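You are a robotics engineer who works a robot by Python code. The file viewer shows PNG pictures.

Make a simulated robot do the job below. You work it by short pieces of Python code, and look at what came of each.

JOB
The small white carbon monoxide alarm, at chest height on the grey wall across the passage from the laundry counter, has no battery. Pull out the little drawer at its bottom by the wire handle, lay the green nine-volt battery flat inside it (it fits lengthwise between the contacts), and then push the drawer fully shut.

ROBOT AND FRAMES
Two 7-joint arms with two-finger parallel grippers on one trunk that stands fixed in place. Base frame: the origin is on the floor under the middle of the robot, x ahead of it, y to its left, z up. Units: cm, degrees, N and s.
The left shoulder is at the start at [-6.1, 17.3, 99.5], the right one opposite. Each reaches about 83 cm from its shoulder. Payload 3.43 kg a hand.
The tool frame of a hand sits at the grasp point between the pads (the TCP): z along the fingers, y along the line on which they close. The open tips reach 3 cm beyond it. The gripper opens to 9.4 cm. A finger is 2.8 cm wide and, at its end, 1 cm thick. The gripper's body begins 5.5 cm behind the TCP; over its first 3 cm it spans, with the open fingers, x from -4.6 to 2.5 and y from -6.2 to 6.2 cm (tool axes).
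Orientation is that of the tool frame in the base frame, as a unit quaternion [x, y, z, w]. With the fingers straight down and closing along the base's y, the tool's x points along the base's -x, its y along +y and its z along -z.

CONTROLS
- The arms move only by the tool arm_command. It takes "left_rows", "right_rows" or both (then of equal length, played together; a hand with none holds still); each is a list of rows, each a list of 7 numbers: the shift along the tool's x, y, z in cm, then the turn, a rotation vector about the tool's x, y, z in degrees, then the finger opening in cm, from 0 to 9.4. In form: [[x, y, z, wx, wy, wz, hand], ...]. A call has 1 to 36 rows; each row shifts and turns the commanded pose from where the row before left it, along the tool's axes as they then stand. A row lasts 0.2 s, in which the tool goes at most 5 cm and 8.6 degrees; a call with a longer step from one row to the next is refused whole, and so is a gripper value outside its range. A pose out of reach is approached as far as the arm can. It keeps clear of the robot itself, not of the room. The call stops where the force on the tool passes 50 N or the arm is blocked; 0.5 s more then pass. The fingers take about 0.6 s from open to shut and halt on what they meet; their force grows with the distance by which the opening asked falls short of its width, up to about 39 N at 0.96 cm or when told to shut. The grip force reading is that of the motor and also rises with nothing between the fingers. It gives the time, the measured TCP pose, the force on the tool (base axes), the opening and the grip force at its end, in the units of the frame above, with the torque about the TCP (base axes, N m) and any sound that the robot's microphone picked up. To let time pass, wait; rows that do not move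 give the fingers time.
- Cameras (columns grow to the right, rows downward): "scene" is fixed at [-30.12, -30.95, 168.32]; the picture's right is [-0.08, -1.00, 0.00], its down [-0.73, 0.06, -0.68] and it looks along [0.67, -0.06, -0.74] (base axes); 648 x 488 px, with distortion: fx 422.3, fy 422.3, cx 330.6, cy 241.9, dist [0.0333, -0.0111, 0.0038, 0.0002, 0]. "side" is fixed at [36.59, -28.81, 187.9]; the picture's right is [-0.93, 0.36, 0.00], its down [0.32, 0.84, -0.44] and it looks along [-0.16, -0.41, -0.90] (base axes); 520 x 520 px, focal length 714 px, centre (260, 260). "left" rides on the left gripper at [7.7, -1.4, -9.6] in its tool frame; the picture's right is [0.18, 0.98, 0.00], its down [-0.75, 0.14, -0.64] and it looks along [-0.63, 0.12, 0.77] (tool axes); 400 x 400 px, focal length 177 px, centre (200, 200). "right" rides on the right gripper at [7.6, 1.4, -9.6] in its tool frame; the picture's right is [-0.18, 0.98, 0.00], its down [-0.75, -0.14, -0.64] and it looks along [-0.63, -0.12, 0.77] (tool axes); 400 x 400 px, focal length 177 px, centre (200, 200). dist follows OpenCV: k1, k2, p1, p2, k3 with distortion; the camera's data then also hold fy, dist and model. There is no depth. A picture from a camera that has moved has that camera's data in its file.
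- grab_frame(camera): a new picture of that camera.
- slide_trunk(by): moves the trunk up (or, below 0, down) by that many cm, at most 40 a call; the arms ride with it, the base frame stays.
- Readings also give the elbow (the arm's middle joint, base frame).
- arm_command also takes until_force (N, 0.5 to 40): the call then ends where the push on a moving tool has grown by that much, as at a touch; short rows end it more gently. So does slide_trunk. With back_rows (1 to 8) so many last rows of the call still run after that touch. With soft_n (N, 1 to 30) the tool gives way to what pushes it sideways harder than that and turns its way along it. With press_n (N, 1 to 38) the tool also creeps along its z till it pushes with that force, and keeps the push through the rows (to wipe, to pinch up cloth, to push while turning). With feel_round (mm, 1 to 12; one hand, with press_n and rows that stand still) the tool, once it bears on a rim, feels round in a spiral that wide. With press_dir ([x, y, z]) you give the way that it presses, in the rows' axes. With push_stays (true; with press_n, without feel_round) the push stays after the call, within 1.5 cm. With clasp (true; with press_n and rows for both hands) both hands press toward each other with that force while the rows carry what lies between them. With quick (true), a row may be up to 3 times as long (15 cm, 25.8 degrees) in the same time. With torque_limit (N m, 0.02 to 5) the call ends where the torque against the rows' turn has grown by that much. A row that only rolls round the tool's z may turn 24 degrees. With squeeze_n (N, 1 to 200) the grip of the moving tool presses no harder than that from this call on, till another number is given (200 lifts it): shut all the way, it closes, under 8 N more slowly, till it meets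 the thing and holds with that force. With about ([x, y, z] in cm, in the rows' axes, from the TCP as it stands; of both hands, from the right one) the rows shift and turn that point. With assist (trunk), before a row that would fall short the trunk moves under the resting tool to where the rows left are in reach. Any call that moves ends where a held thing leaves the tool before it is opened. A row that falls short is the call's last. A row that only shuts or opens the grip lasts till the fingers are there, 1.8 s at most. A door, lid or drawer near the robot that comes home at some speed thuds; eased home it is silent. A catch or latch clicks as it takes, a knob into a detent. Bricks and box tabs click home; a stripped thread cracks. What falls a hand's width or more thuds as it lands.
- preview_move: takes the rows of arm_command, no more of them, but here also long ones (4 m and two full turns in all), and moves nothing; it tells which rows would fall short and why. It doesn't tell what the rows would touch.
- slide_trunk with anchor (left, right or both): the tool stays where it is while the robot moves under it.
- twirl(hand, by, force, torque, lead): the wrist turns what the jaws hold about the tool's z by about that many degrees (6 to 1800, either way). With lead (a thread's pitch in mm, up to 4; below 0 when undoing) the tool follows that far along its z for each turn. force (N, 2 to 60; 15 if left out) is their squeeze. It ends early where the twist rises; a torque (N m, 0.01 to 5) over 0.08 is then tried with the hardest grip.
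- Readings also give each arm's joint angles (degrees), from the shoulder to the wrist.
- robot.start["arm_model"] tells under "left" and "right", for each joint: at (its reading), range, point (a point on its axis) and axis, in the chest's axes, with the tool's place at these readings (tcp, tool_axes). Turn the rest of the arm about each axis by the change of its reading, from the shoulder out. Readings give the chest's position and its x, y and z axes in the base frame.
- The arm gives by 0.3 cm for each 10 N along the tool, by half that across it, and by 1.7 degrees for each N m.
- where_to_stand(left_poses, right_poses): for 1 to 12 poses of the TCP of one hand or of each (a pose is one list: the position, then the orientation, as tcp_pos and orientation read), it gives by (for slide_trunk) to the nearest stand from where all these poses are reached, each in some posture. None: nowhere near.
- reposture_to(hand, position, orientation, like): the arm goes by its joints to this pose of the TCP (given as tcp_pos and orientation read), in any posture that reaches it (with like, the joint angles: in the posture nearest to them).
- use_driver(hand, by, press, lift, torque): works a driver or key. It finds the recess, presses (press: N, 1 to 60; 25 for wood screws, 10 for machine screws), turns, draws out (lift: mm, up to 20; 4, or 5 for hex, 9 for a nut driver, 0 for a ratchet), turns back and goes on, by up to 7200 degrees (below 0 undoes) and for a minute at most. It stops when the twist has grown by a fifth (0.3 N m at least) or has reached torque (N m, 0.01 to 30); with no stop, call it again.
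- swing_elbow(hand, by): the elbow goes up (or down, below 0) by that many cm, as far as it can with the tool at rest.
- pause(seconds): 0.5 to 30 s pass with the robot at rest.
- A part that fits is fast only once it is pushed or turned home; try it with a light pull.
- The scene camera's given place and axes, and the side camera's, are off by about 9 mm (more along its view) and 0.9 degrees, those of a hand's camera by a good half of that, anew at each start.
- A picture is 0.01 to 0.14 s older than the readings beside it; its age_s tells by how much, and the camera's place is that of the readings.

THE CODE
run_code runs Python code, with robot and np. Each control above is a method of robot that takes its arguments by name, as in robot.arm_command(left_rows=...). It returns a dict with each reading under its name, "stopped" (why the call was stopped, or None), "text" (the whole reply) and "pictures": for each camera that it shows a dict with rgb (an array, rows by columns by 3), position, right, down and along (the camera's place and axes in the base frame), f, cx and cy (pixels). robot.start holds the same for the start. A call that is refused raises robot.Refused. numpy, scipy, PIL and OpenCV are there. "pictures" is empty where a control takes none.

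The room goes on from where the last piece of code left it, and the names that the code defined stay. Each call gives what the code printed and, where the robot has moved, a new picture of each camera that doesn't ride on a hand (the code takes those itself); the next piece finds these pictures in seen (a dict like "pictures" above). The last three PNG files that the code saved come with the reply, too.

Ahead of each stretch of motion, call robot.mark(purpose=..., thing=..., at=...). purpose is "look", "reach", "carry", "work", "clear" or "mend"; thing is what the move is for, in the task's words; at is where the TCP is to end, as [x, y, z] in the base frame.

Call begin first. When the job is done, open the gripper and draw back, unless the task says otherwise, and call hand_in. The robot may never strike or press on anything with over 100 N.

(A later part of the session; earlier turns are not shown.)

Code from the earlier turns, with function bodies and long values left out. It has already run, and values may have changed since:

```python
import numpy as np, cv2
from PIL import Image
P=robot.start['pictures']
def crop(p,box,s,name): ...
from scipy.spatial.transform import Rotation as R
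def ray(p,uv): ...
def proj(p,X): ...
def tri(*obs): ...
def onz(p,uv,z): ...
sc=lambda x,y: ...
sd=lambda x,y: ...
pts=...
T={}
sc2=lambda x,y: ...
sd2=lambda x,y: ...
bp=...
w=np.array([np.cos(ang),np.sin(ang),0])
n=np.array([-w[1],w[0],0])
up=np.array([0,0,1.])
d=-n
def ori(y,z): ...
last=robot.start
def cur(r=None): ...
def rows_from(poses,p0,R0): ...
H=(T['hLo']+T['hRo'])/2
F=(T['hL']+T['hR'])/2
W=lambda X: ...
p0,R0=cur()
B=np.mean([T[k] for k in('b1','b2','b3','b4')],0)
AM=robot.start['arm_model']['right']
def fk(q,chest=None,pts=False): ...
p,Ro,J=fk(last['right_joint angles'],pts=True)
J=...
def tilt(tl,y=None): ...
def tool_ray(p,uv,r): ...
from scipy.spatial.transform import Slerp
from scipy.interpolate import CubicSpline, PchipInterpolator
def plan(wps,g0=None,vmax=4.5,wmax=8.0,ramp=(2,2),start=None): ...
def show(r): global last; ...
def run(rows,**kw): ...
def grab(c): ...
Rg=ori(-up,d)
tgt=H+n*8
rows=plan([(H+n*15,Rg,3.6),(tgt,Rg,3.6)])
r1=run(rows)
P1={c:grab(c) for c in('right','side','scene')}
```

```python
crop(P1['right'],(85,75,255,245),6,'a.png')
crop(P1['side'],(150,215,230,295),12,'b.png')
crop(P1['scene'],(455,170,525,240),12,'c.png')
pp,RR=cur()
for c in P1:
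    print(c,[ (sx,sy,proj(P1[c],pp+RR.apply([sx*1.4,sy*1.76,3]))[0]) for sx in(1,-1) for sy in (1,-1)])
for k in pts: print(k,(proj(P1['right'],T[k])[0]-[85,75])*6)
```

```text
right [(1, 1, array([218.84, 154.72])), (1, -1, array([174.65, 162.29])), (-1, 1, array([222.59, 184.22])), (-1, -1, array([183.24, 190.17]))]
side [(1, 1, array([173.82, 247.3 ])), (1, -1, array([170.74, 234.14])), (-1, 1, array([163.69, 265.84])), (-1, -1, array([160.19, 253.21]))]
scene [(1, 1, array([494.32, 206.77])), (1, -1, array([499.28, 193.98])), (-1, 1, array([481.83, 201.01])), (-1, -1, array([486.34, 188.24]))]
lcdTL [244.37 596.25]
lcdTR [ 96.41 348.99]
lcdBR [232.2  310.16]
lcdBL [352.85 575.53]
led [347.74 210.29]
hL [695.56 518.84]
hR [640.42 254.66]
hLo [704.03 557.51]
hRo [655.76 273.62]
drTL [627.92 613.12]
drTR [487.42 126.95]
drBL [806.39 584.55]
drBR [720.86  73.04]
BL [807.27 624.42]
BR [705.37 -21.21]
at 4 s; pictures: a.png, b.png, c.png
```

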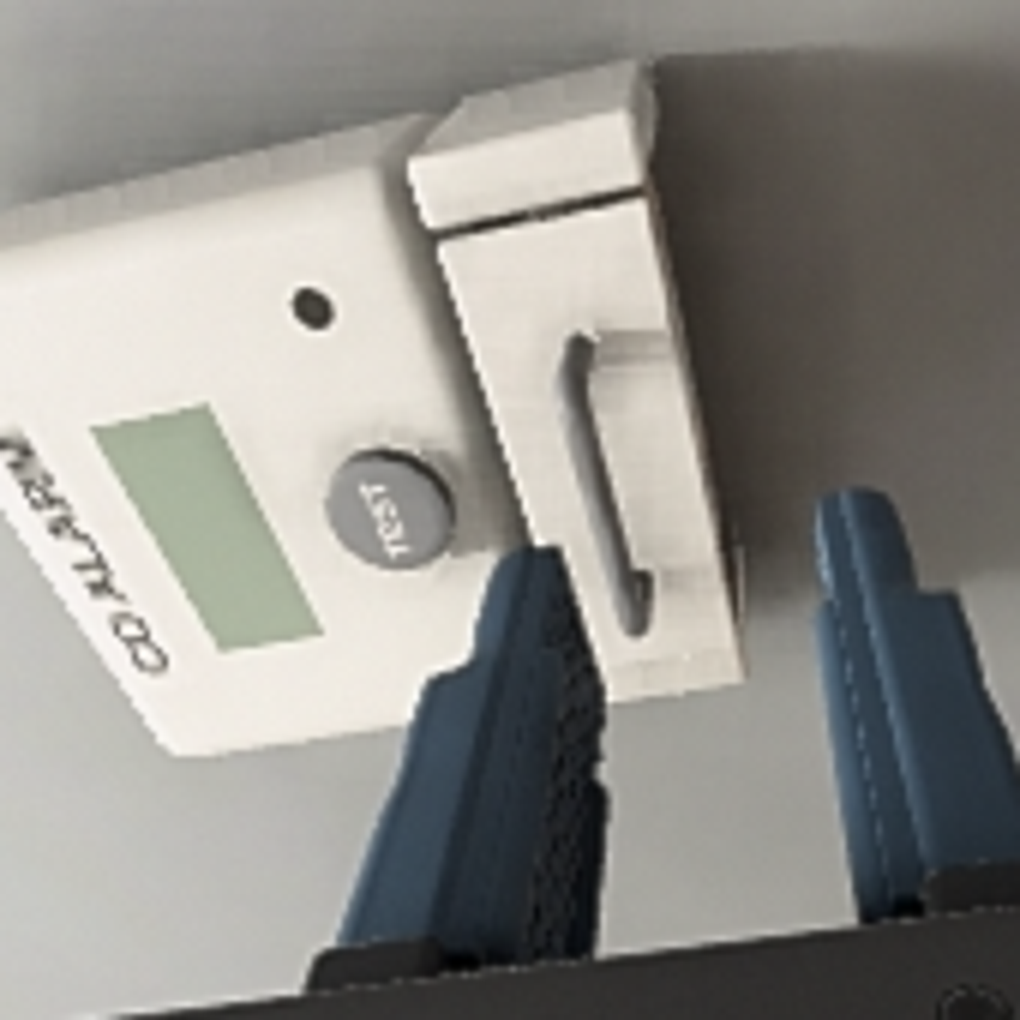

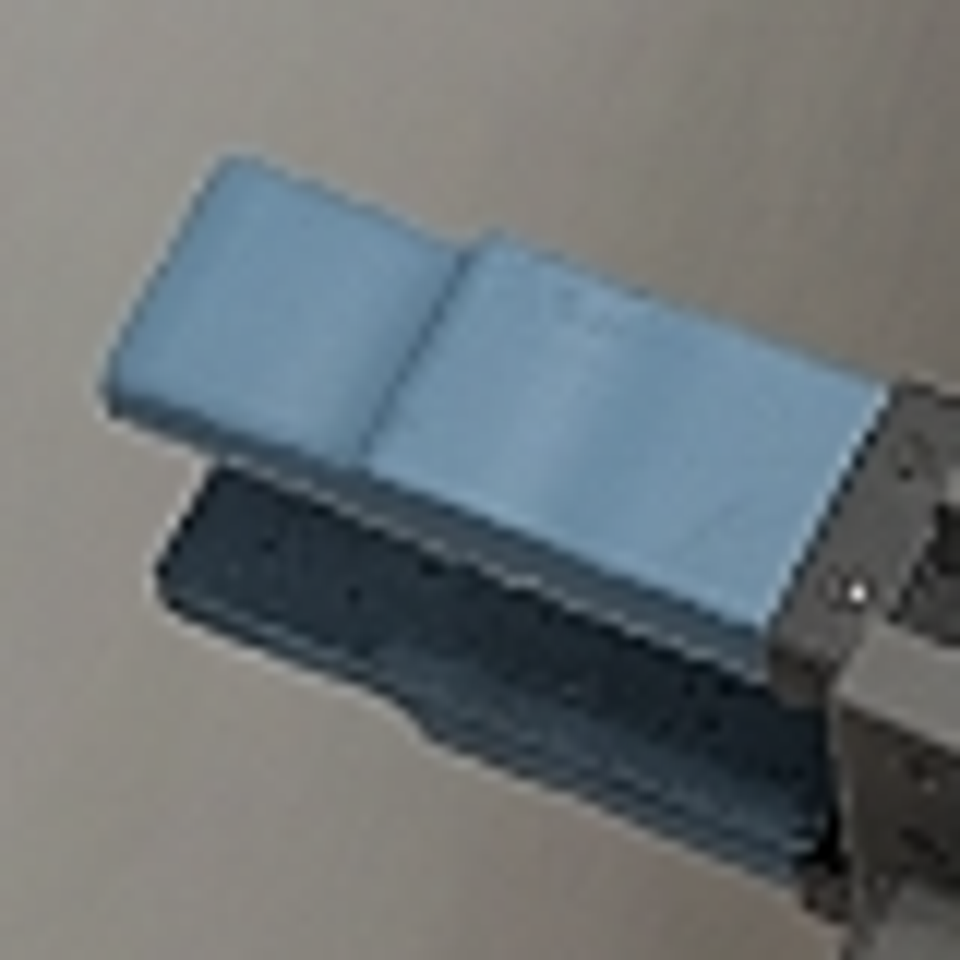

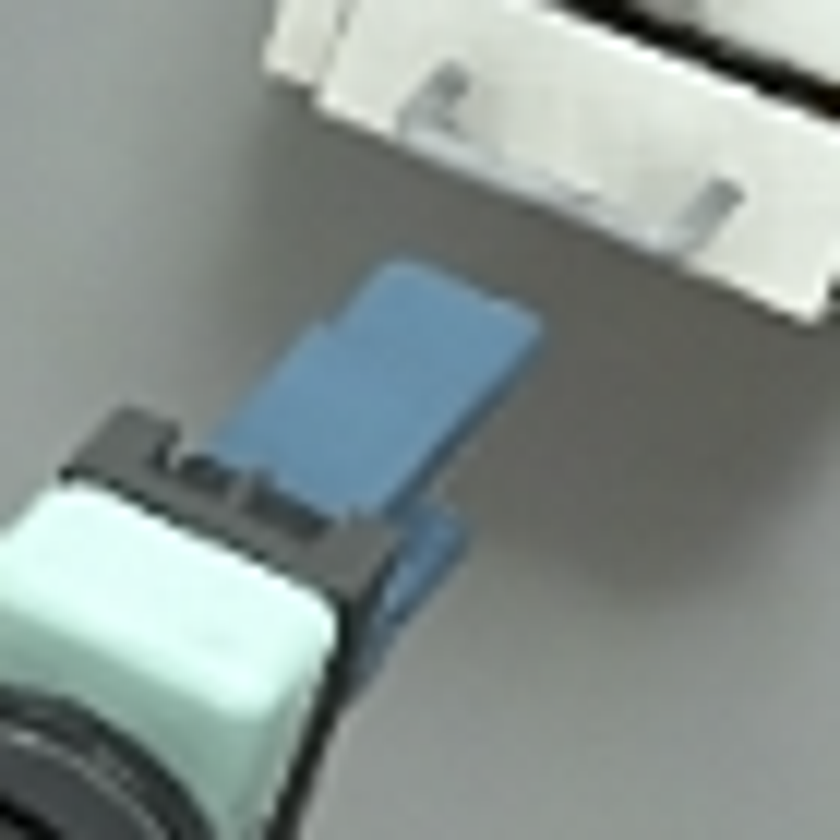

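```python
from scipy.optimize import least_squares
def corr(p,c):
    M=np.stack([p['right'],p['down'],p['along']],1);M2=M@R.from_rotvec(np.radians(c[3:])).as_matrix()
    q=dict(p);q['position']=np.array(p['position'])+M@c[:3];q['right'],q['down'],q['along']=M2.T;return q
OBS=[];FIX=[]
for k,(a,b) in pts.items():
    s=1.0 if k in('hLo','hRo','drBR') else 0.5
    OBS+=[(k,'scene',P['scene'],sc(*a),s),(k,'side',P['side'],sd(*b),s)]
for k,(a,b) in bp.items(): OBS+=[(k,'scene',P['scene'],sc2(*a),.5),(k,'side',P['side'],sd2(*b),.5)]
OBS+=[('knot','right',P['right'],(159,112.4),.5),('b1','right',P['right'],(154.3,117.5),.7),('b4','right',P['right'],(145,111.2),.7)]
h=lambda x,y:(85+x/6,75+y/6)
for k,uv in {'lcdTL':(221,652),'lcdTR':(90,428),'lcdBR':(208,402),'lcdBL':(324,634),'led':(313,308),'hR':(582,345),'hL':(641,580),'hRo':(570,378),'hLo':(634,625),'drTR':(438,241),'drBR':(645,197),'BL':(746,682),'BR':(628,108)}.items():
    OBS.append((k,'right',P1['right'],h(*uv),1.0 if k[0]=='h' else .5))
def tp(r,x,sy,z=3,out=0):
    pp,RR=cur(r);return pp+RR.apply([x,sy*(r['right_gripper_width']/2+out),z])
S=robot.start;hw=1.33
FIX+=[(tp(S,hw,-1),'right',P['right'],(145.5,171),1),(tp(S,-hw,-1),'right',P['right'],(156.5,195),1),(tp(S,hw,1),'right',P['right'],(257.5,152),1),(tp(S,-hw,1),'right',P['right'],(257.2,180),1),
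(tp(r1,hw,-1),'right',P1['right'],(178,165.8),1),(tp(r1,-hw,-1),'right',P1['right'],(186,191.7),1),(tp(r1,hw,1),'right',P1['right'],(221.3,157.8),1),
(tp(r1,-hw,-1),'side',P1['side'],(159,249.6),.8),(tp(r1,-hw,1),'side',P1['side'],(162.7,263.2),.8),(tp(r1,hw,-1,out=.7),'side',P1['side'],(169,227.5),1.2),
(tp(r1,hw,-1),'scene',P1['scene'],(500.2,198.7),.8),(tp(r1,hw,1),'scene',P1['scene'],(493.9,212.9),.8),(tp(r1,-hw,-1,out=.7),'scene',P1['scene'],(487.5,191),1),
(tp(S,hw,1),'scene',P['scene'],(366.4,318.9),1),(tp(S,hw,-1),'scene',P['scene'],(437.4,313.7),1)]
CAM={c:np.zeros(6) for c in('scene','side','right')};X=dict(T)
EXTRA=[lambda X:[(X[a][2]-X[b][2])/.03 for a,b in(('lcdTL','lcdTR'),('lcdBL','lcdBR'),('hL','hR'),('hLo','hRo'),('hL','hLo'),('drTL','drTR'),('drBL','drBR'),('BL','BR'),('b1','b2'),('b1','b3'),('b1','b4'))]]
def bundle(verbose=True):
    keys=sorted({o[0] for o in OBS});cs=list(CAM)
    for k in keys:
        if k not in X: X[k]=tri(*[(corr(o[2],CAM[o[1]]),o[3]) for o in OBS if o[0]==k])[0]
    def un(x): return {c:x[6*i:6*i+6] for i,c in enumerate(cs)},{k:x[18+3*i:21+3*i] for i,k in enumerate(keys)}
    def f(x):
        C,Y=un(x);res=[];cache={}
        def cp(c,p):
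            if id(p) not in cache: cache[id(p)]=corr(p,C[c])
            return cache[id(p)]
        for k,c,p,uv,s in OBS: res+=list((proj(cp(c,p),Y[k])[0]-uv)/s)
        for Z,c,p,uv,s in FIX: res+=list((proj(cp(c,p),Z)[0]-uv)/s)
        for c in cs: res+=list(C[c]/(np.array([.6,.6,.9,.6,.6,.6])*(.55 if c=='right' else 1)))
        for e in EXTRA: res+=list(e(Y))
        return np.array(res)
    o=least_squares(f,np.r_[np.concatenate([CAM[c] for c in cs]),np.concatenate([X[k] for k in keys])],loss='soft_l1',f_scale=2)
    C,Y=un(o.x);CAM.update(C);X.update(Y);print(CAM,'rms',np.sqrt(np.mean(o.fun**2)))
    for i,ob in enumerate(OBS+FIX):
        e=o.fun[2*i:2*i+2]
        if np.abs(e).max()>2: print('  big',ob[0],ob[1],e*ob[4])
    if verbose:
        for k in keys: print(k,X[k],W(X[k]))
bundle()
for a,b in(('lcdTL','lcdTR'),('lcdBL','lcdBR'),('hL','hR'),('drTL','drTR'),('BL','BR'),('b1','b4'),('b2','b3')):
    v=X[a]-X[b];print(a,np.degrees(np.arctan2(v[1],v[0])),np.linalg.norm(v))
a,b=[onz(corr(P['scene'],CAM['scene']),uv,0) for uv in[(336,323),(552,478)]];print(np.degrees(np.arctan2(*(a-b)[1::-1])))
a,b=[onz(corr(P['side'],CAM['side']),uv,0) for uv in[(128,519),(253,268)]];print(np.degrees(np.arctan2(*(a-b)[1::-1])))
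```

```text
{'scene': array([ 0.13, -0.05,  0.96,  0.84,  0.04, -0.03]), 'side': array([-0.16,  0.01,  1.02, -0.22,  0.12, -0.27]), 'right': array([ 0.01,  0.12, -0.86,  0.29, -0.75,  0.1 ])} rms 0.5220584660726305
BL [ 42.35 -69.46 110.13] [  6.49   0.24 110.13]
BR [ 33.98 -77.74 110.13] [ -5.28   0.37 110.13]
b1 [ 12.23 -67.26  47.61] [-13.14  23.2   47.61]
b2 [ 10.55 -65.42  47.6 ] [-13.    25.69  47.6 ]
b3 [  7.27 -68.56  47.61] [-17.54  25.81  47.61]
b4 [  8.97 -70.37  47.61] [-17.63  23.33  47.61]
drBL [ 41.21 -70.03 110.12] [  5.28   0.65 110.12]
drBR [ 34.59 -76.6  110.12] [ -4.04   0.73 110.12]
drTL [ 41.28 -70.11 113.84] [  5.28   0.54 113.84]
drTR [ 34.78 -76.76 113.84] [ -4.02   0.48 113.84]
hL [ 39.59 -71.44 111.8 ] [  3.14   0.81 111.8 ]
hLo [ 38.14 -70.22 111.79] [  2.99   2.7  111.79]
hR [ 36.1  -74.99 111.8 ] [ -1.84   0.79 111.8 ]
hRo [ 34.71 -73.75 111.79] [ -1.93   2.65 111.79]
knot [ 11.03 -64.83  45.79] [-12.25  25.76  45.79]
lcdBL [ 40.07 -71.62 119.21] [  3.35   0.35 119.21]
lcdBR [ 36.21 -75.49 119.21] [ -2.11   0.36 119.21]
lcdTL [ 40.11 -71.58 121.72] [  3.41   0.34 121.72]
lcdTR [ 36.23 -75.4  121.72] [ -2.04   0.41 121.72]
led [ 35.37 -76.36 116.49] [ -3.32   0.35 116.49]
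lcdTL 44.56674624931001 5.441130429656354
lcdBL 45.10284855723482 5.463843854172746
hL 45.5382321061951 4.981681405878196
drTL 45.678718844122145 9.30007585913178
BL 44.712282782394944 11.768954551700258
b1 43.642440424863715 4.497108662166622
b2 43.82326851043433 4.537308267551256
45.55763013578924
45.12740398908013
at 4 s; pictures: none, as the robot has not moved
```

```python
H=(X['hLo']+X['hRo'])/2
tgt=H+n*1.75
robot.mark(purpose='reach',thing='wire handle of the drawer',at=list(map(float,tgt)))
r2=run(plan([(H+n*4.2,Rg,2.8),(tgt,Rg,2.6)],vmax=2.0,ramp=(1,2)))
P2={c:grab(c) for c in('right','side','scene')}
crop(P2['right'],(70,70,270,270),5,'a.png')
crop(P2['side'],(70,160,190,280),8,'b.png')
crop(P2['scene'],(465,145,545,225),12,'c.png')
```

```text
{'stopped': None, 't': 5.3, 'right_tcp_pos': [34.97, -70.88, 111.88], 'right_orientation': [-0.274, 0.655, -0.65, 0.273], 'right_ft_force': [0.0, 0.2, -0.2], 'right_torque': [0.03, 0.0, -0.02], 'right_gripper_width': 2.7, 'right_finger_force': 0.1, 'right_joint angles': [49.2, 11.0, -3.4, 90.4, -19.0, -32.8, -78.4], 'right_elbow': [4.23, -35.02, 124.48], "right joints allow a turn about the tool's z of": [360.0, -100.0], 'trunk travel left (down, up)': [-27.3, 6.3], 'chest position': [-9.04, 0.02, 99.93]}
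W tcp [  0.29   4.49 111.88]
at 5 s; pictures: scene, side, a.png, b.png, c.png
```

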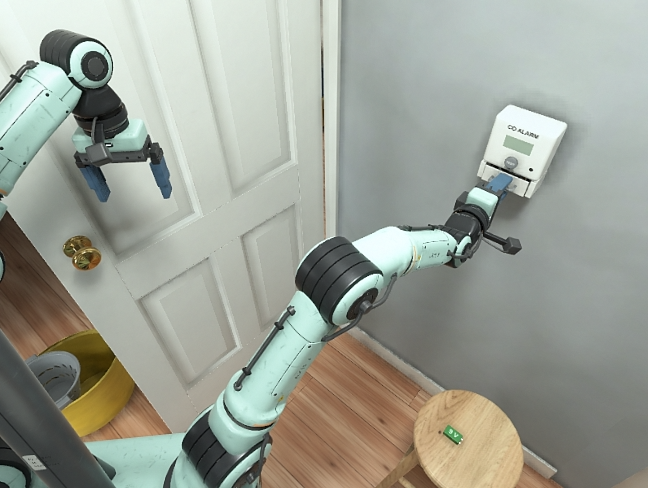

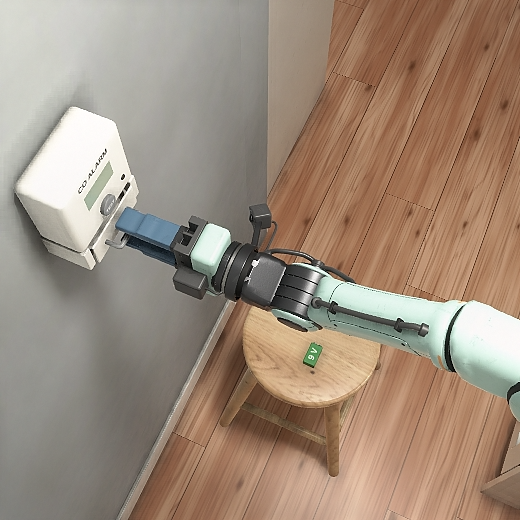

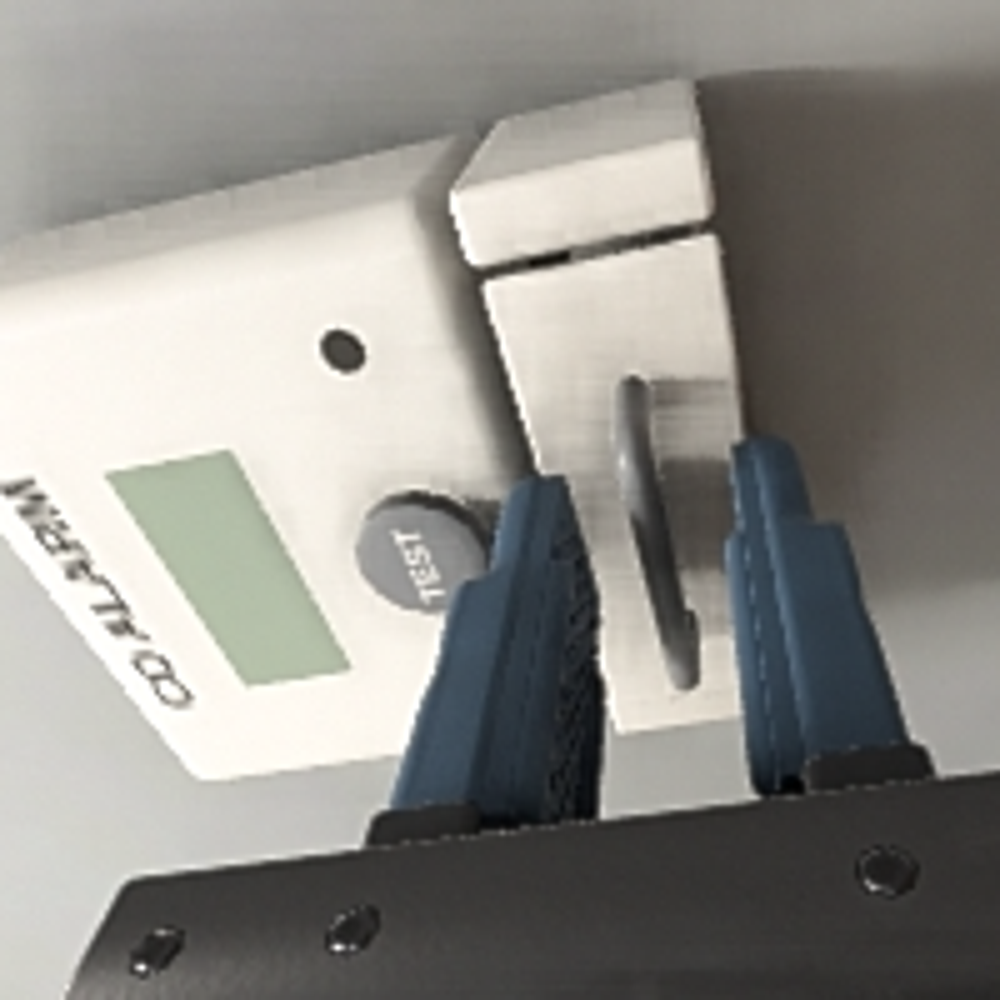

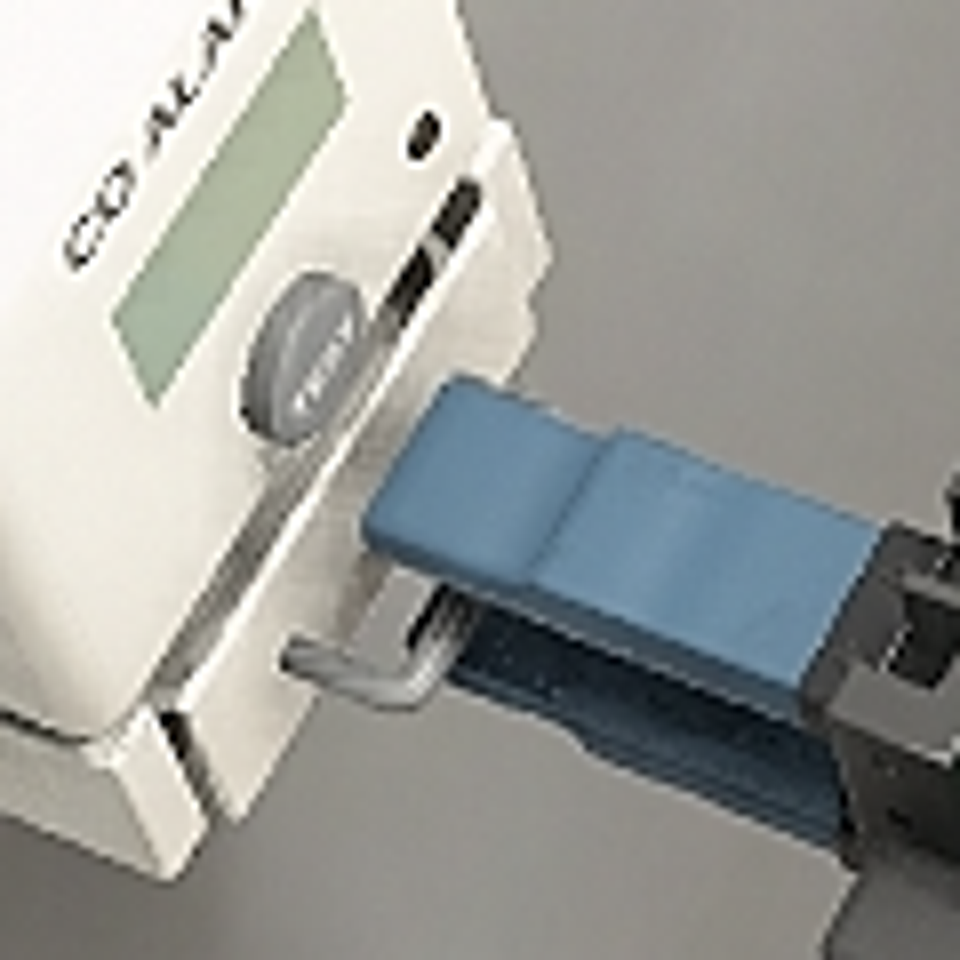

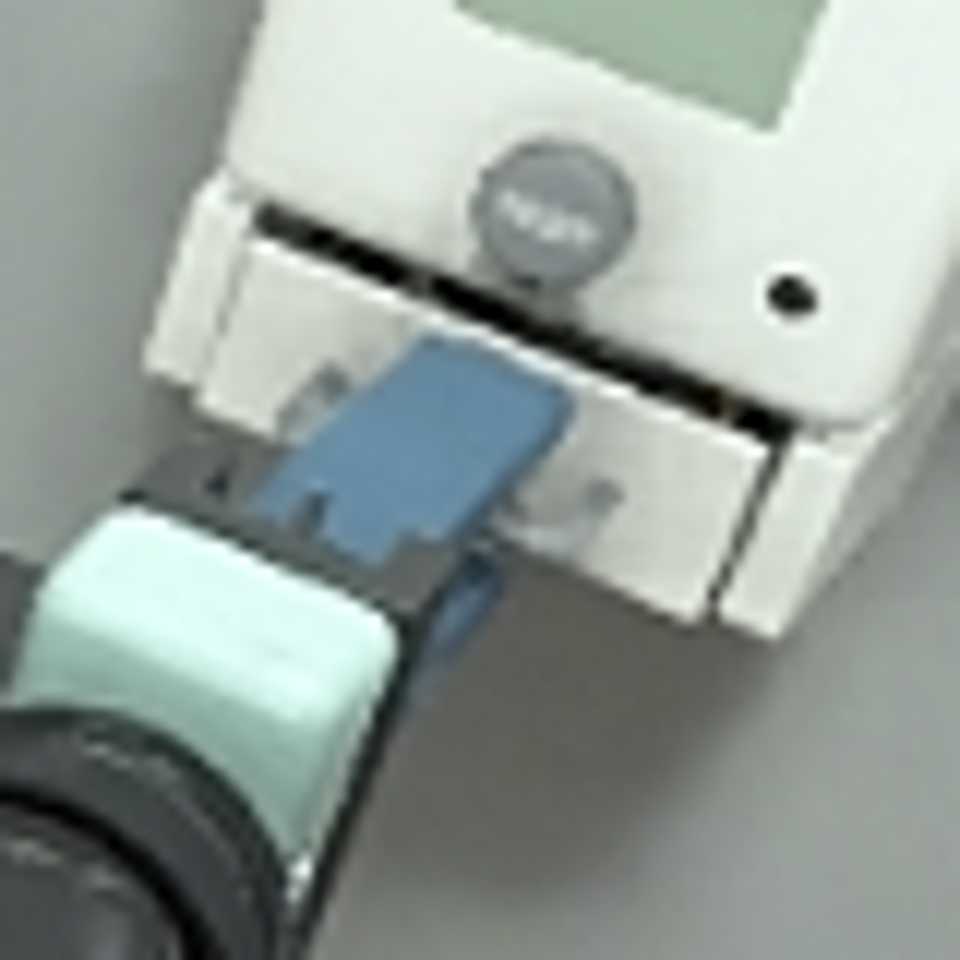

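```python
h=lambda x,y:(70+x/5,70+y/5)
for k,uv in {'lcdTL':(247,688),'lcdTR':(104,473),'lcdBR':(229,449),'lcdBL':(351,670),'led':(343,350),'hR':(632,388),'hLo':(684,673),'drTR':(482,284),'drBR':(717,234),'BR':(700,140)}.items():
    OBS.append((k,'right',P2['right'],h(*uv),1.0 if k[0]=='h' else .5))
FIX+=[(tp(r2,hw,-1),'right',P2['right'],h(565,475),1),(tp(r2,hw,1),'right',P2['right'],h(732,446),1),(tp(r2,-hw,-1),'side',P2['side'],(70+366/8,160+548/8),.8),(tp(r2,hw,-1),'scene',P2['scene'],(465+573/12,145+420/12),.8)]
bundle()
robot.mark(purpose='work',thing='wire handle of the drawer',at=last['right_tcp_pos'])
r=run([[0,0,0,0,0,0,0]],squeeze_n=25)
print(r['text'])
```

```text
{'scene': array([ 0.27, -0.58, -0.05,  0.52, -0.26,  0.26]), 'side': array([-0.67, -0.31,  0.14, -0.43,  0.55, -0.21]), 'right': array([-0.15,  0.36, -0.95,  0.97, -0.34,  0.3 ])} rms 0.7069737561341208
  big [ 34.1  -68.41 111.69] right [ 0.56 -2.34]
  big [ 36.17 -73.92 110.51] right [-2.9   0.83]
BL [ 42.4  -69.5  110.07] [  6.5    0.18 110.07]
BR [ 33.92 -77.81 110.07] [ -5.38   0.36 110.07]
b1 [ 11.71 -66.81  47.05] [-13.18  23.89  47.05]
b2 [ 10.03 -64.95  47.04] [-13.04  26.39  47.04]
b3 [  6.71 -68.11  47.05] [-17.62  26.52  47.05]
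b4 [  8.41 -69.93  47.05] [-17.71  24.03  47.05]
drBL [ 41.25 -70.09 110.03] [  5.27   0.58 110.03]
drBR [ 34.53 -76.69 110.04] [ -4.15   0.72 110.04]
drTL [ 41.34 -70.18 113.81] [  5.27   0.45 113.81]
drTR [ 34.76 -76.84 113.81] [ -4.09   0.44 113.81]
hL [ 39.61 -71.49 111.77] [  3.12   0.76 111.77]
hLo [ 38.17 -70.34 111.77] [  2.92   2.59 111.77]
hR [ 36.06 -75.1  111.77] [ -1.94   0.74 111.77]
hRo [ 34.68 -73.78 111.77] [ -1.98   2.65 111.77]
knot [ 10.49 -64.34  45.17] [-12.28  26.49  45.17]
lcdBL [ 40.13 -71.75 119.22] [  3.31   0.21 119.22]
lcdBR [ 36.23 -75.6  119.22] [ -2.18   0.27 119.22]
lcdTL [ 40.19 -71.73 121.74] [  3.36   0.18 121.74]
lcdTR [ 36.26 -75.56 121.74] [ -2.13   0.28 121.74]
led [ 35.35 -76.49 116.48] [ -3.43   0.27 116.48]
{'stopped': None, 't': 6.9, 'right_tcp_pos': [34.96, -70.89, 111.93], 'right_orientation': [-0.273, 0.653, -0.652, 0.272], 'right_ft_force': [0.3, -0.9, 3.4], 'right_mean force': [-0.05, -0.31, 0.93], 'right_torque': [-0.04, -0.02, 0.16], 'right_gripper_width': 0.5, 'right_finger_force': 23.9, 'right_joint angles': [49.2, 11.1, -3.5, 90.4, -18.9, -33.0, -78.5], 'right_elbow': [4.23, -35.02, 124.48], "right joints allow a turn about the tool's z of": [360.0, -100.0], 'trunk travel left (down, up)': [-27.3, 6.3], 'chest position': [-9.05, 0.03, 99.93]}
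W tcp [  0.28   4.49 111.93]
t: 6.9
left_tcp_pos: [29.64, -2.11, 122.79]
left_orientation: [0.0, 1.0, 0.001, 0.0]
left_ft_force: [0.7, -0.6, 0.1]
left_mean force: [-0.02, 0.08, 0.11]
left_torque: [0.0, 0.01, 0.0]
left_gripper_width: 9.38
left_finger_force: 0.2
left_joint angles: [-61.8, 27.8, -22.9, 46.9, -11.2, 113.3, 35.4]
left_elbow: [7.95, 12.32, 128.17]
right_tcp_pos: [34.96, -70.89, 111.93]
right_orientation: [-0.273, 0.653, -0.652, 0.272]
right_ft_force: [0.3, -0.9, 3.4]
right_mean force: [-0.05, -0.31, 0.93]
right_torque: [-0.04, -0.02, 0.16]
right_gripper_width: 0.5
right_finger_force: 23.9
right_joint angles: [49.2, 11.1, -3.5, 90.4, -18.9, -33.0, -78.5]
right_elbow: [4.23, -35.02, 124.48]
right joints allow a turn about the tool's z of: [360.0, -100.0]
trunk travel left (down, up): [-27.3, 6.3]
chest position: [-9.05, 0.03, 99.93]
chest axes: [[0.9889, 0.0, -0.1485], [0.0, 1.0, -0.0001], [0.1485, 0.0001, 0.9889]]
at 7 s; pictures: scene, side
```

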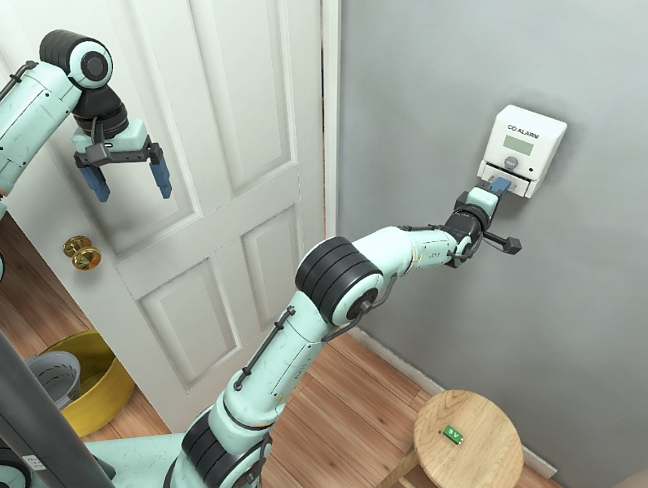

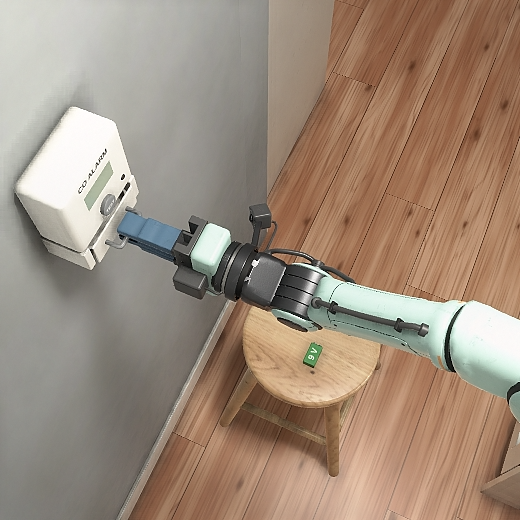

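```python
cS=lambda p:corr(p,CAM['side']); cC=lambda p:corr(p,CAM['scene']); cR=lambda p:corr(p,CAM['right'])
print('back corner',W(onz(cS(P['side']),sd(243,810),110.07)))
pp,RR=cur();p_closed=pp.copy()
robot.mark(purpose='work',thing='drawer, pulled out by the wire handle',at=list(map(float,pp+n*4.5)))
rows=rows_from([(pp+n*0.3*(i+1)+up*0.03,RR,0) for i in range(15)],pp,RR)
r3=run(rows,until_force=10)
print([l for l in r3['text'].split('\n') if not l.startswith(('left','right'))])
P3={c:grab(c) for c in('right','side','scene')}
crop(P3['right'],(70,70,270,270),5,'a.png')
crop(P3['side'],(70,160,190,280),8,'b.png')
crop(P3['scene'],(460,145,540,225),12,'c.png')
```

```text
back corner [  6.51  -5.72 110.07]
{'stopped': None, 't': 10.5, 'right_tcp_pos': [31.86, -67.63, 111.76], 'right_orientation': [-0.273, 0.654, -0.652, 0.272], 'right_ft_force': [0.0, -3.2, 0.4], 'right_torque': [0.04, -0.02, 0.25], 'right_gripper_width': 0.5, 'right_finger_force': 24.5, 'right_joint angles': [49.2, 4.1, -4.2, 102.0, -18.3, -37.6, -80.0], 'right_elbow': [1.74, -32.44, 127.05], "right joints allow a turn about the tool's z of": [250.0, -90.0], 'trunk travel left (down, up)': [-27.3, 6.3], 'chest position': [-9.05, 0.0, 99.93]}
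W tcp [  0.41   8.98 111.76]
['t: 10.5', 'trunk travel left (down, up): [-27.3, 6.3]', 'chest position: [-9.05, 0.0, 99.93]', 'chest axes: [[0.9889, 0.0, -0.1485], [0.0, 1.0, 0.0002], [0.1485, -0.0002, 0.9889]]']
at 11 s; pictures: scene, side, a.png, b.png, c.png
```

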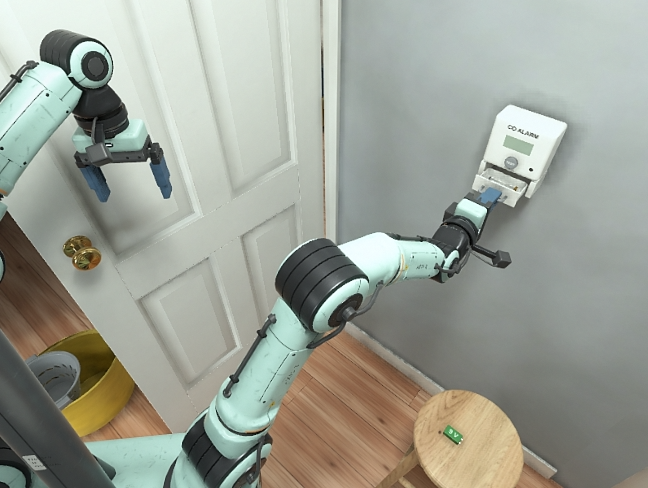

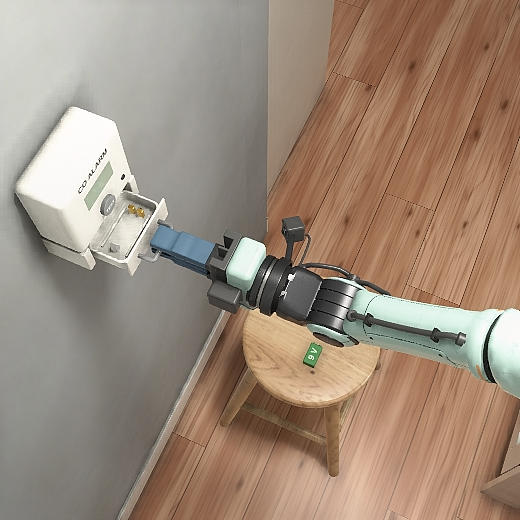

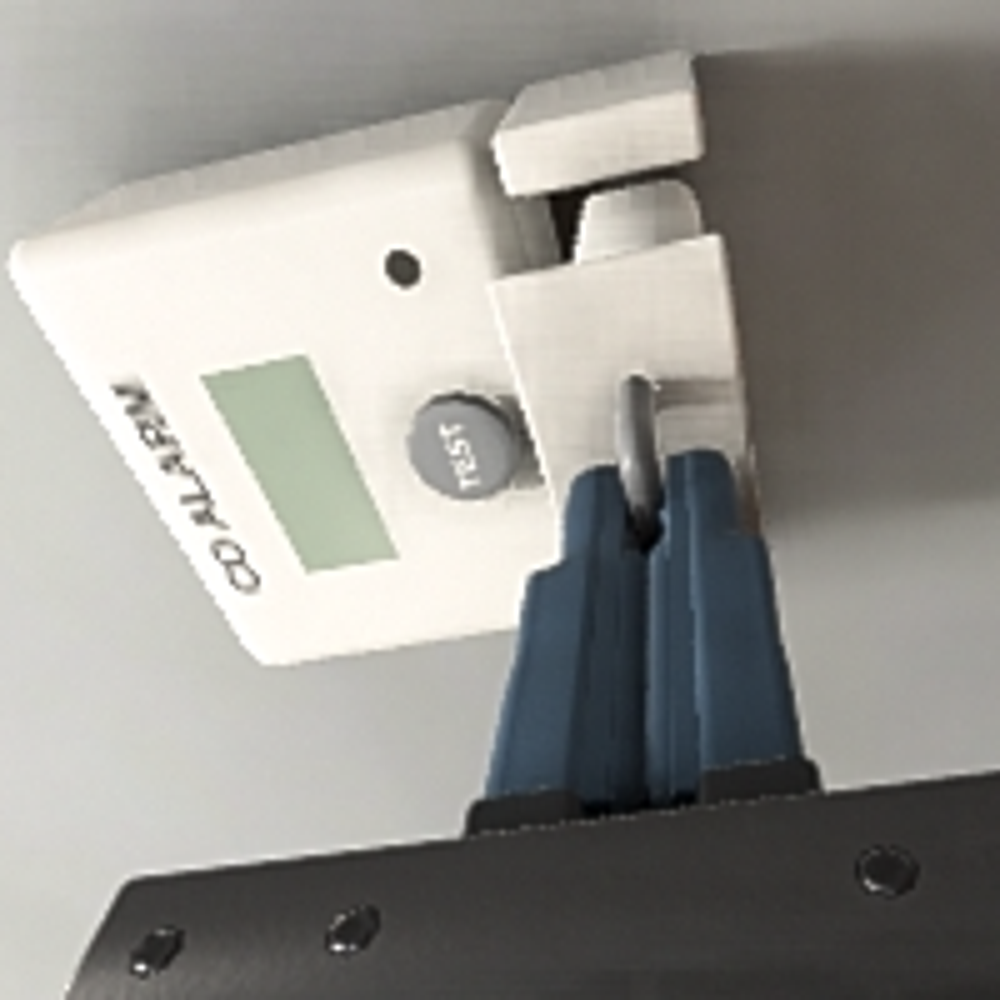

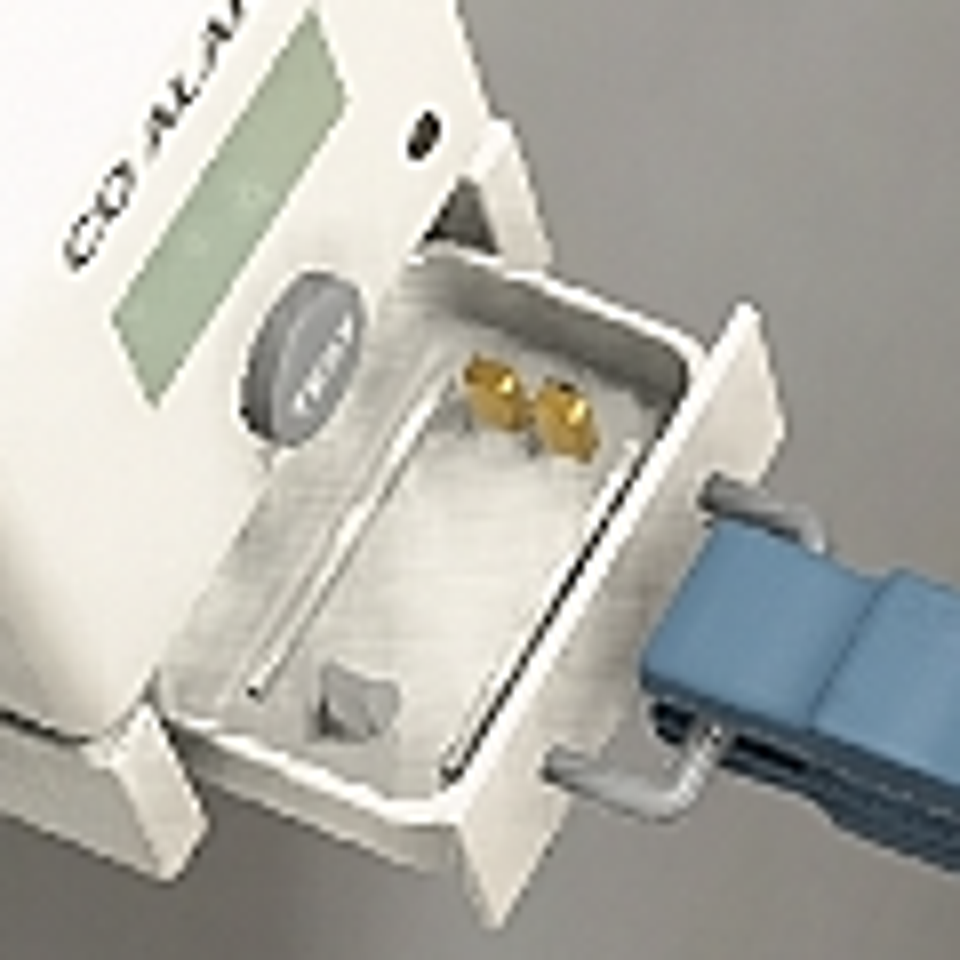

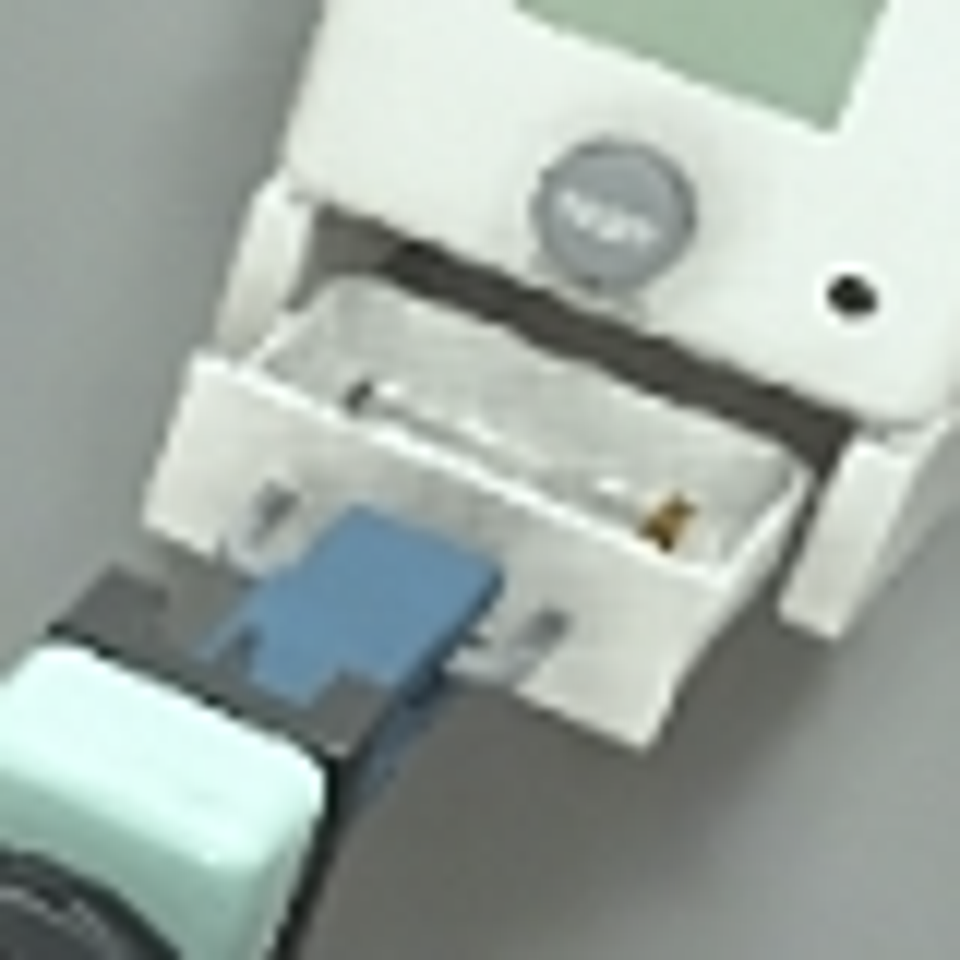

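```python
def avg(c,k=4):
    ps=[grab(c) for _ in range(k)];q=dict(ps[-1]);q['rgb']=np.mean([p['rgb'] for p in ps],0).round().astype(np.uint8);return q
P3={c:avg(c) for c in('right','side','scene')}
def crop(p,box,s,name,gamma=1,marks=(),lines=()):
    a=(255*(p['rgb']/255.)**gamma).astype(np.uint8)
    im=Image.fromarray(a).crop(box); im=np.array(im.resize((im.width*s,im.height*s),Image.LANCZOS))
    f=lambda uv:tuple(int(round(v)) for v in (np.array(uv)-box[:2])*s)
    for uv in marks: cv2.circle(im,f(uv),3,(255,0,0),-1)
    for L in lines:
        for a,b in zip(L[:-1],L[1:]): cv2.line(im,f(a),f(b),(255,0,255),1,cv2.LINE_AA)
    Image.fromarray(im).save(name)
crop(P3['side'],(85,182,175,282),11,'a.png',2)
crop(P3['scene'],(468,158,534,212),16,'b.png',2.5)
s8=lambda x,y:(70+x/8,160+y/8); c12=lambda x,y:(460+x/12,145+y/12)
for k,a,b in [('TL',(197,357),(455,828)),('TR',(718,588),(752,305)),('ribL',(365,387),(252,688)),('gold',(678,503),(480,365))]:
    Y,e=tri((cC(P3['scene']),c12(*a)),(cS(P3['side']),s8(*b)));print(k,W(Y),e)
print(last['t'])
```

```text
TL [  5.29   4.95 113.68] [0.01 0.01]
TR [ -4.13   4.93 113.57] [0.08 0.08]
ribL [  3.61   0.15 110.99] [0.08 0.08]
gold [ -2.29   1.02 111.93] [0.07 0.07]
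10.5
at 11 s; pictures: a.png, b.png
```

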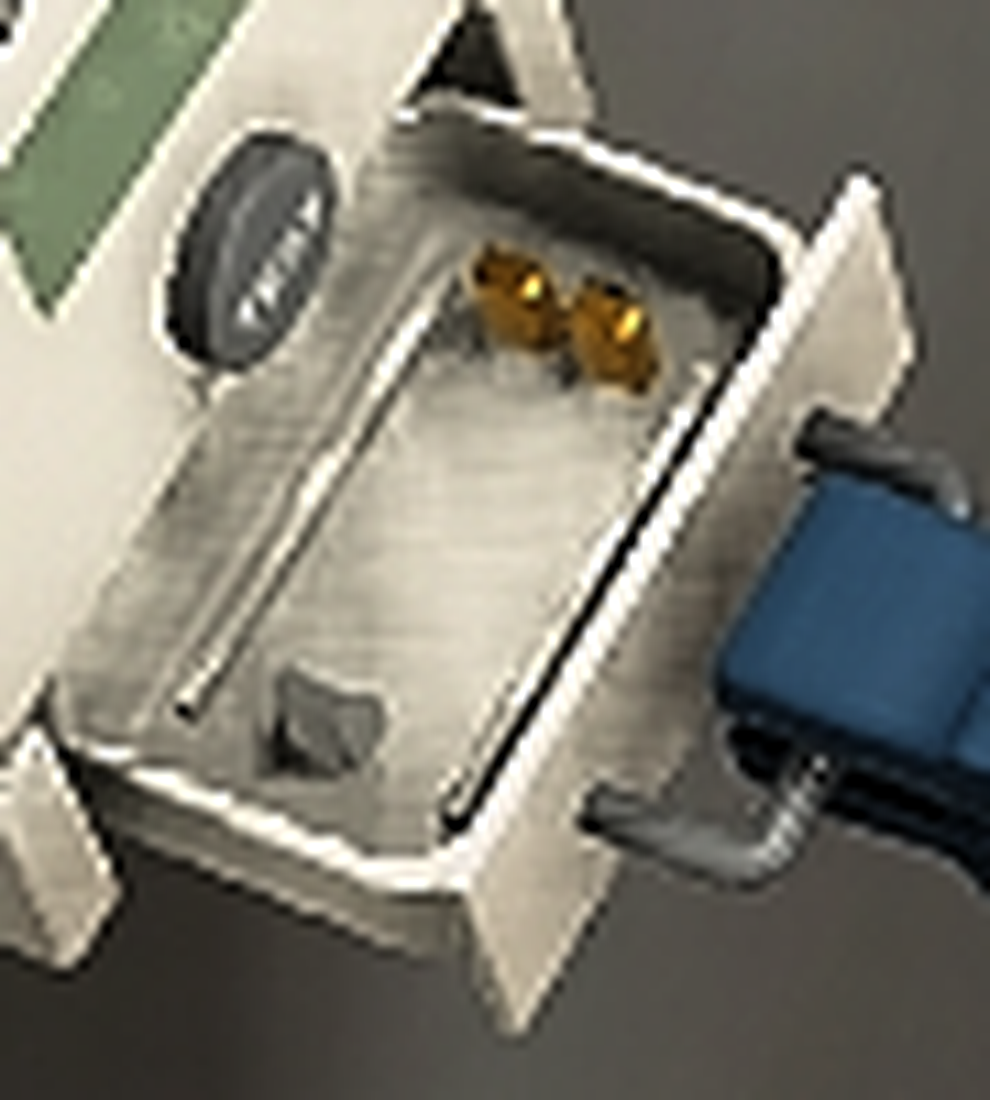

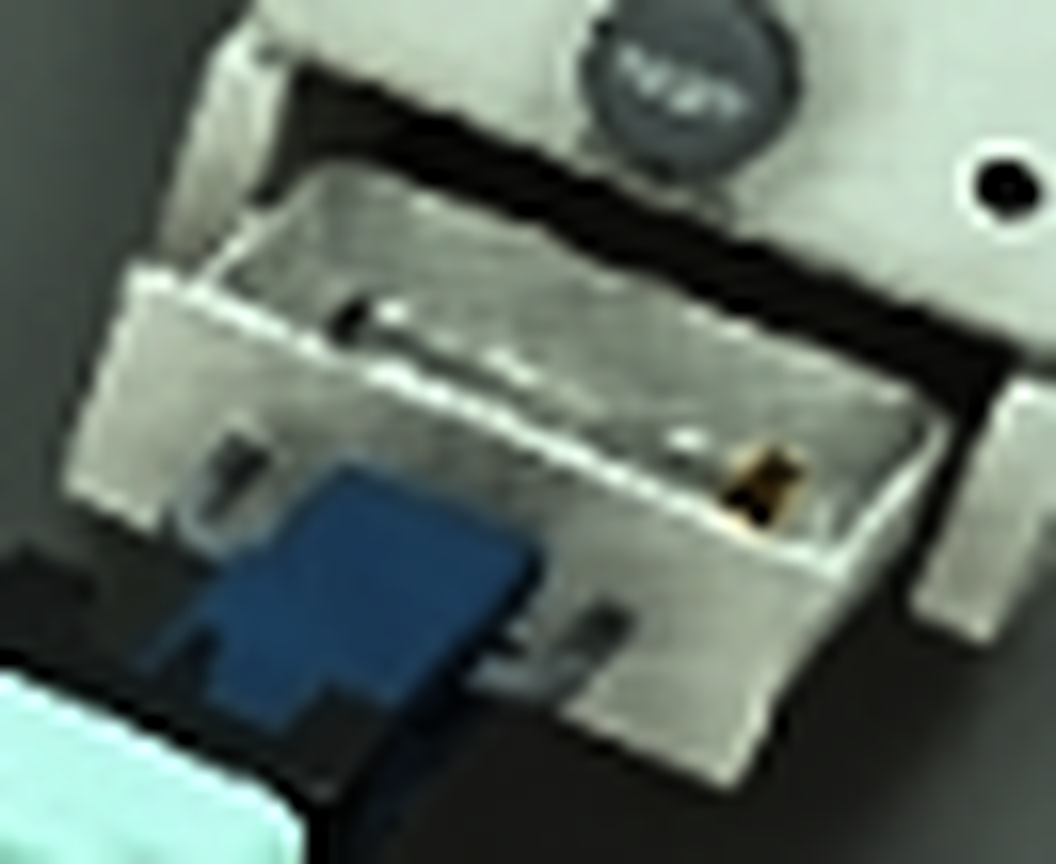

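```python
pp,RR=cur()
robot.mark(purpose='work',thing='drawer, pulled out by the wire handle',at=list(map(float,pp+n*1.5)))
rows=rows_from([(pp+n*0.25*(i+1),RR,0) for i in range(6)],pp,RR)
r4=run(rows,until_force=6)
print([l for l in r4['text'].split('\n') if not l.startswith(('left','right'))])
P4={c:avg(c) for c in('right','side','scene')}
crop(P4['right'],(70,70,270,270),5,'a.png')
crop(P4['side'],(85,182,185,282),10,'b.png',2)
crop(P4['scene'],(462,158,534,216),14,'c.png',2.5)
```

```text
{'stopped': None, 't': 12.2, 'right_tcp_pos': [30.75, -66.67, 111.86], 'right_orientation': [-0.273, 0.654, -0.652, 0.272], 'right_ft_force': [0.6, -0.6, 1.5], 'right_torque': [-0.08, 0.04, -0.31], 'right_gripper_width': 0.5, 'right_finger_force': 24.7, 'right_joint angles': [49.3, 2.0, -4.5, 105.5, -18.6, -39.0, -79.9], 'right_elbow': [1.34, -31.96, 127.69], "right joints allow a turn about the tool's z of": [250.0, -90.0], 'trunk travel left (down, up)': [-27.3, 6.3], 'chest position': [-9.03, 0.02, 99.93]}
W tcp [  0.31  10.45 111.86]
['t: 12.2', 'trunk travel left (down, up): [-27.3, 6.3]', 'chest position: [-9.03, 0.02, 99.93]', 'chest axes: [[0.9889, 0.0, -0.1487], [0.0, 1.0, 0.0], [0.1487, 0.0, 0.9889]]']
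at 12 s; pictures: scene, side, a.png, b.png, c.png
```

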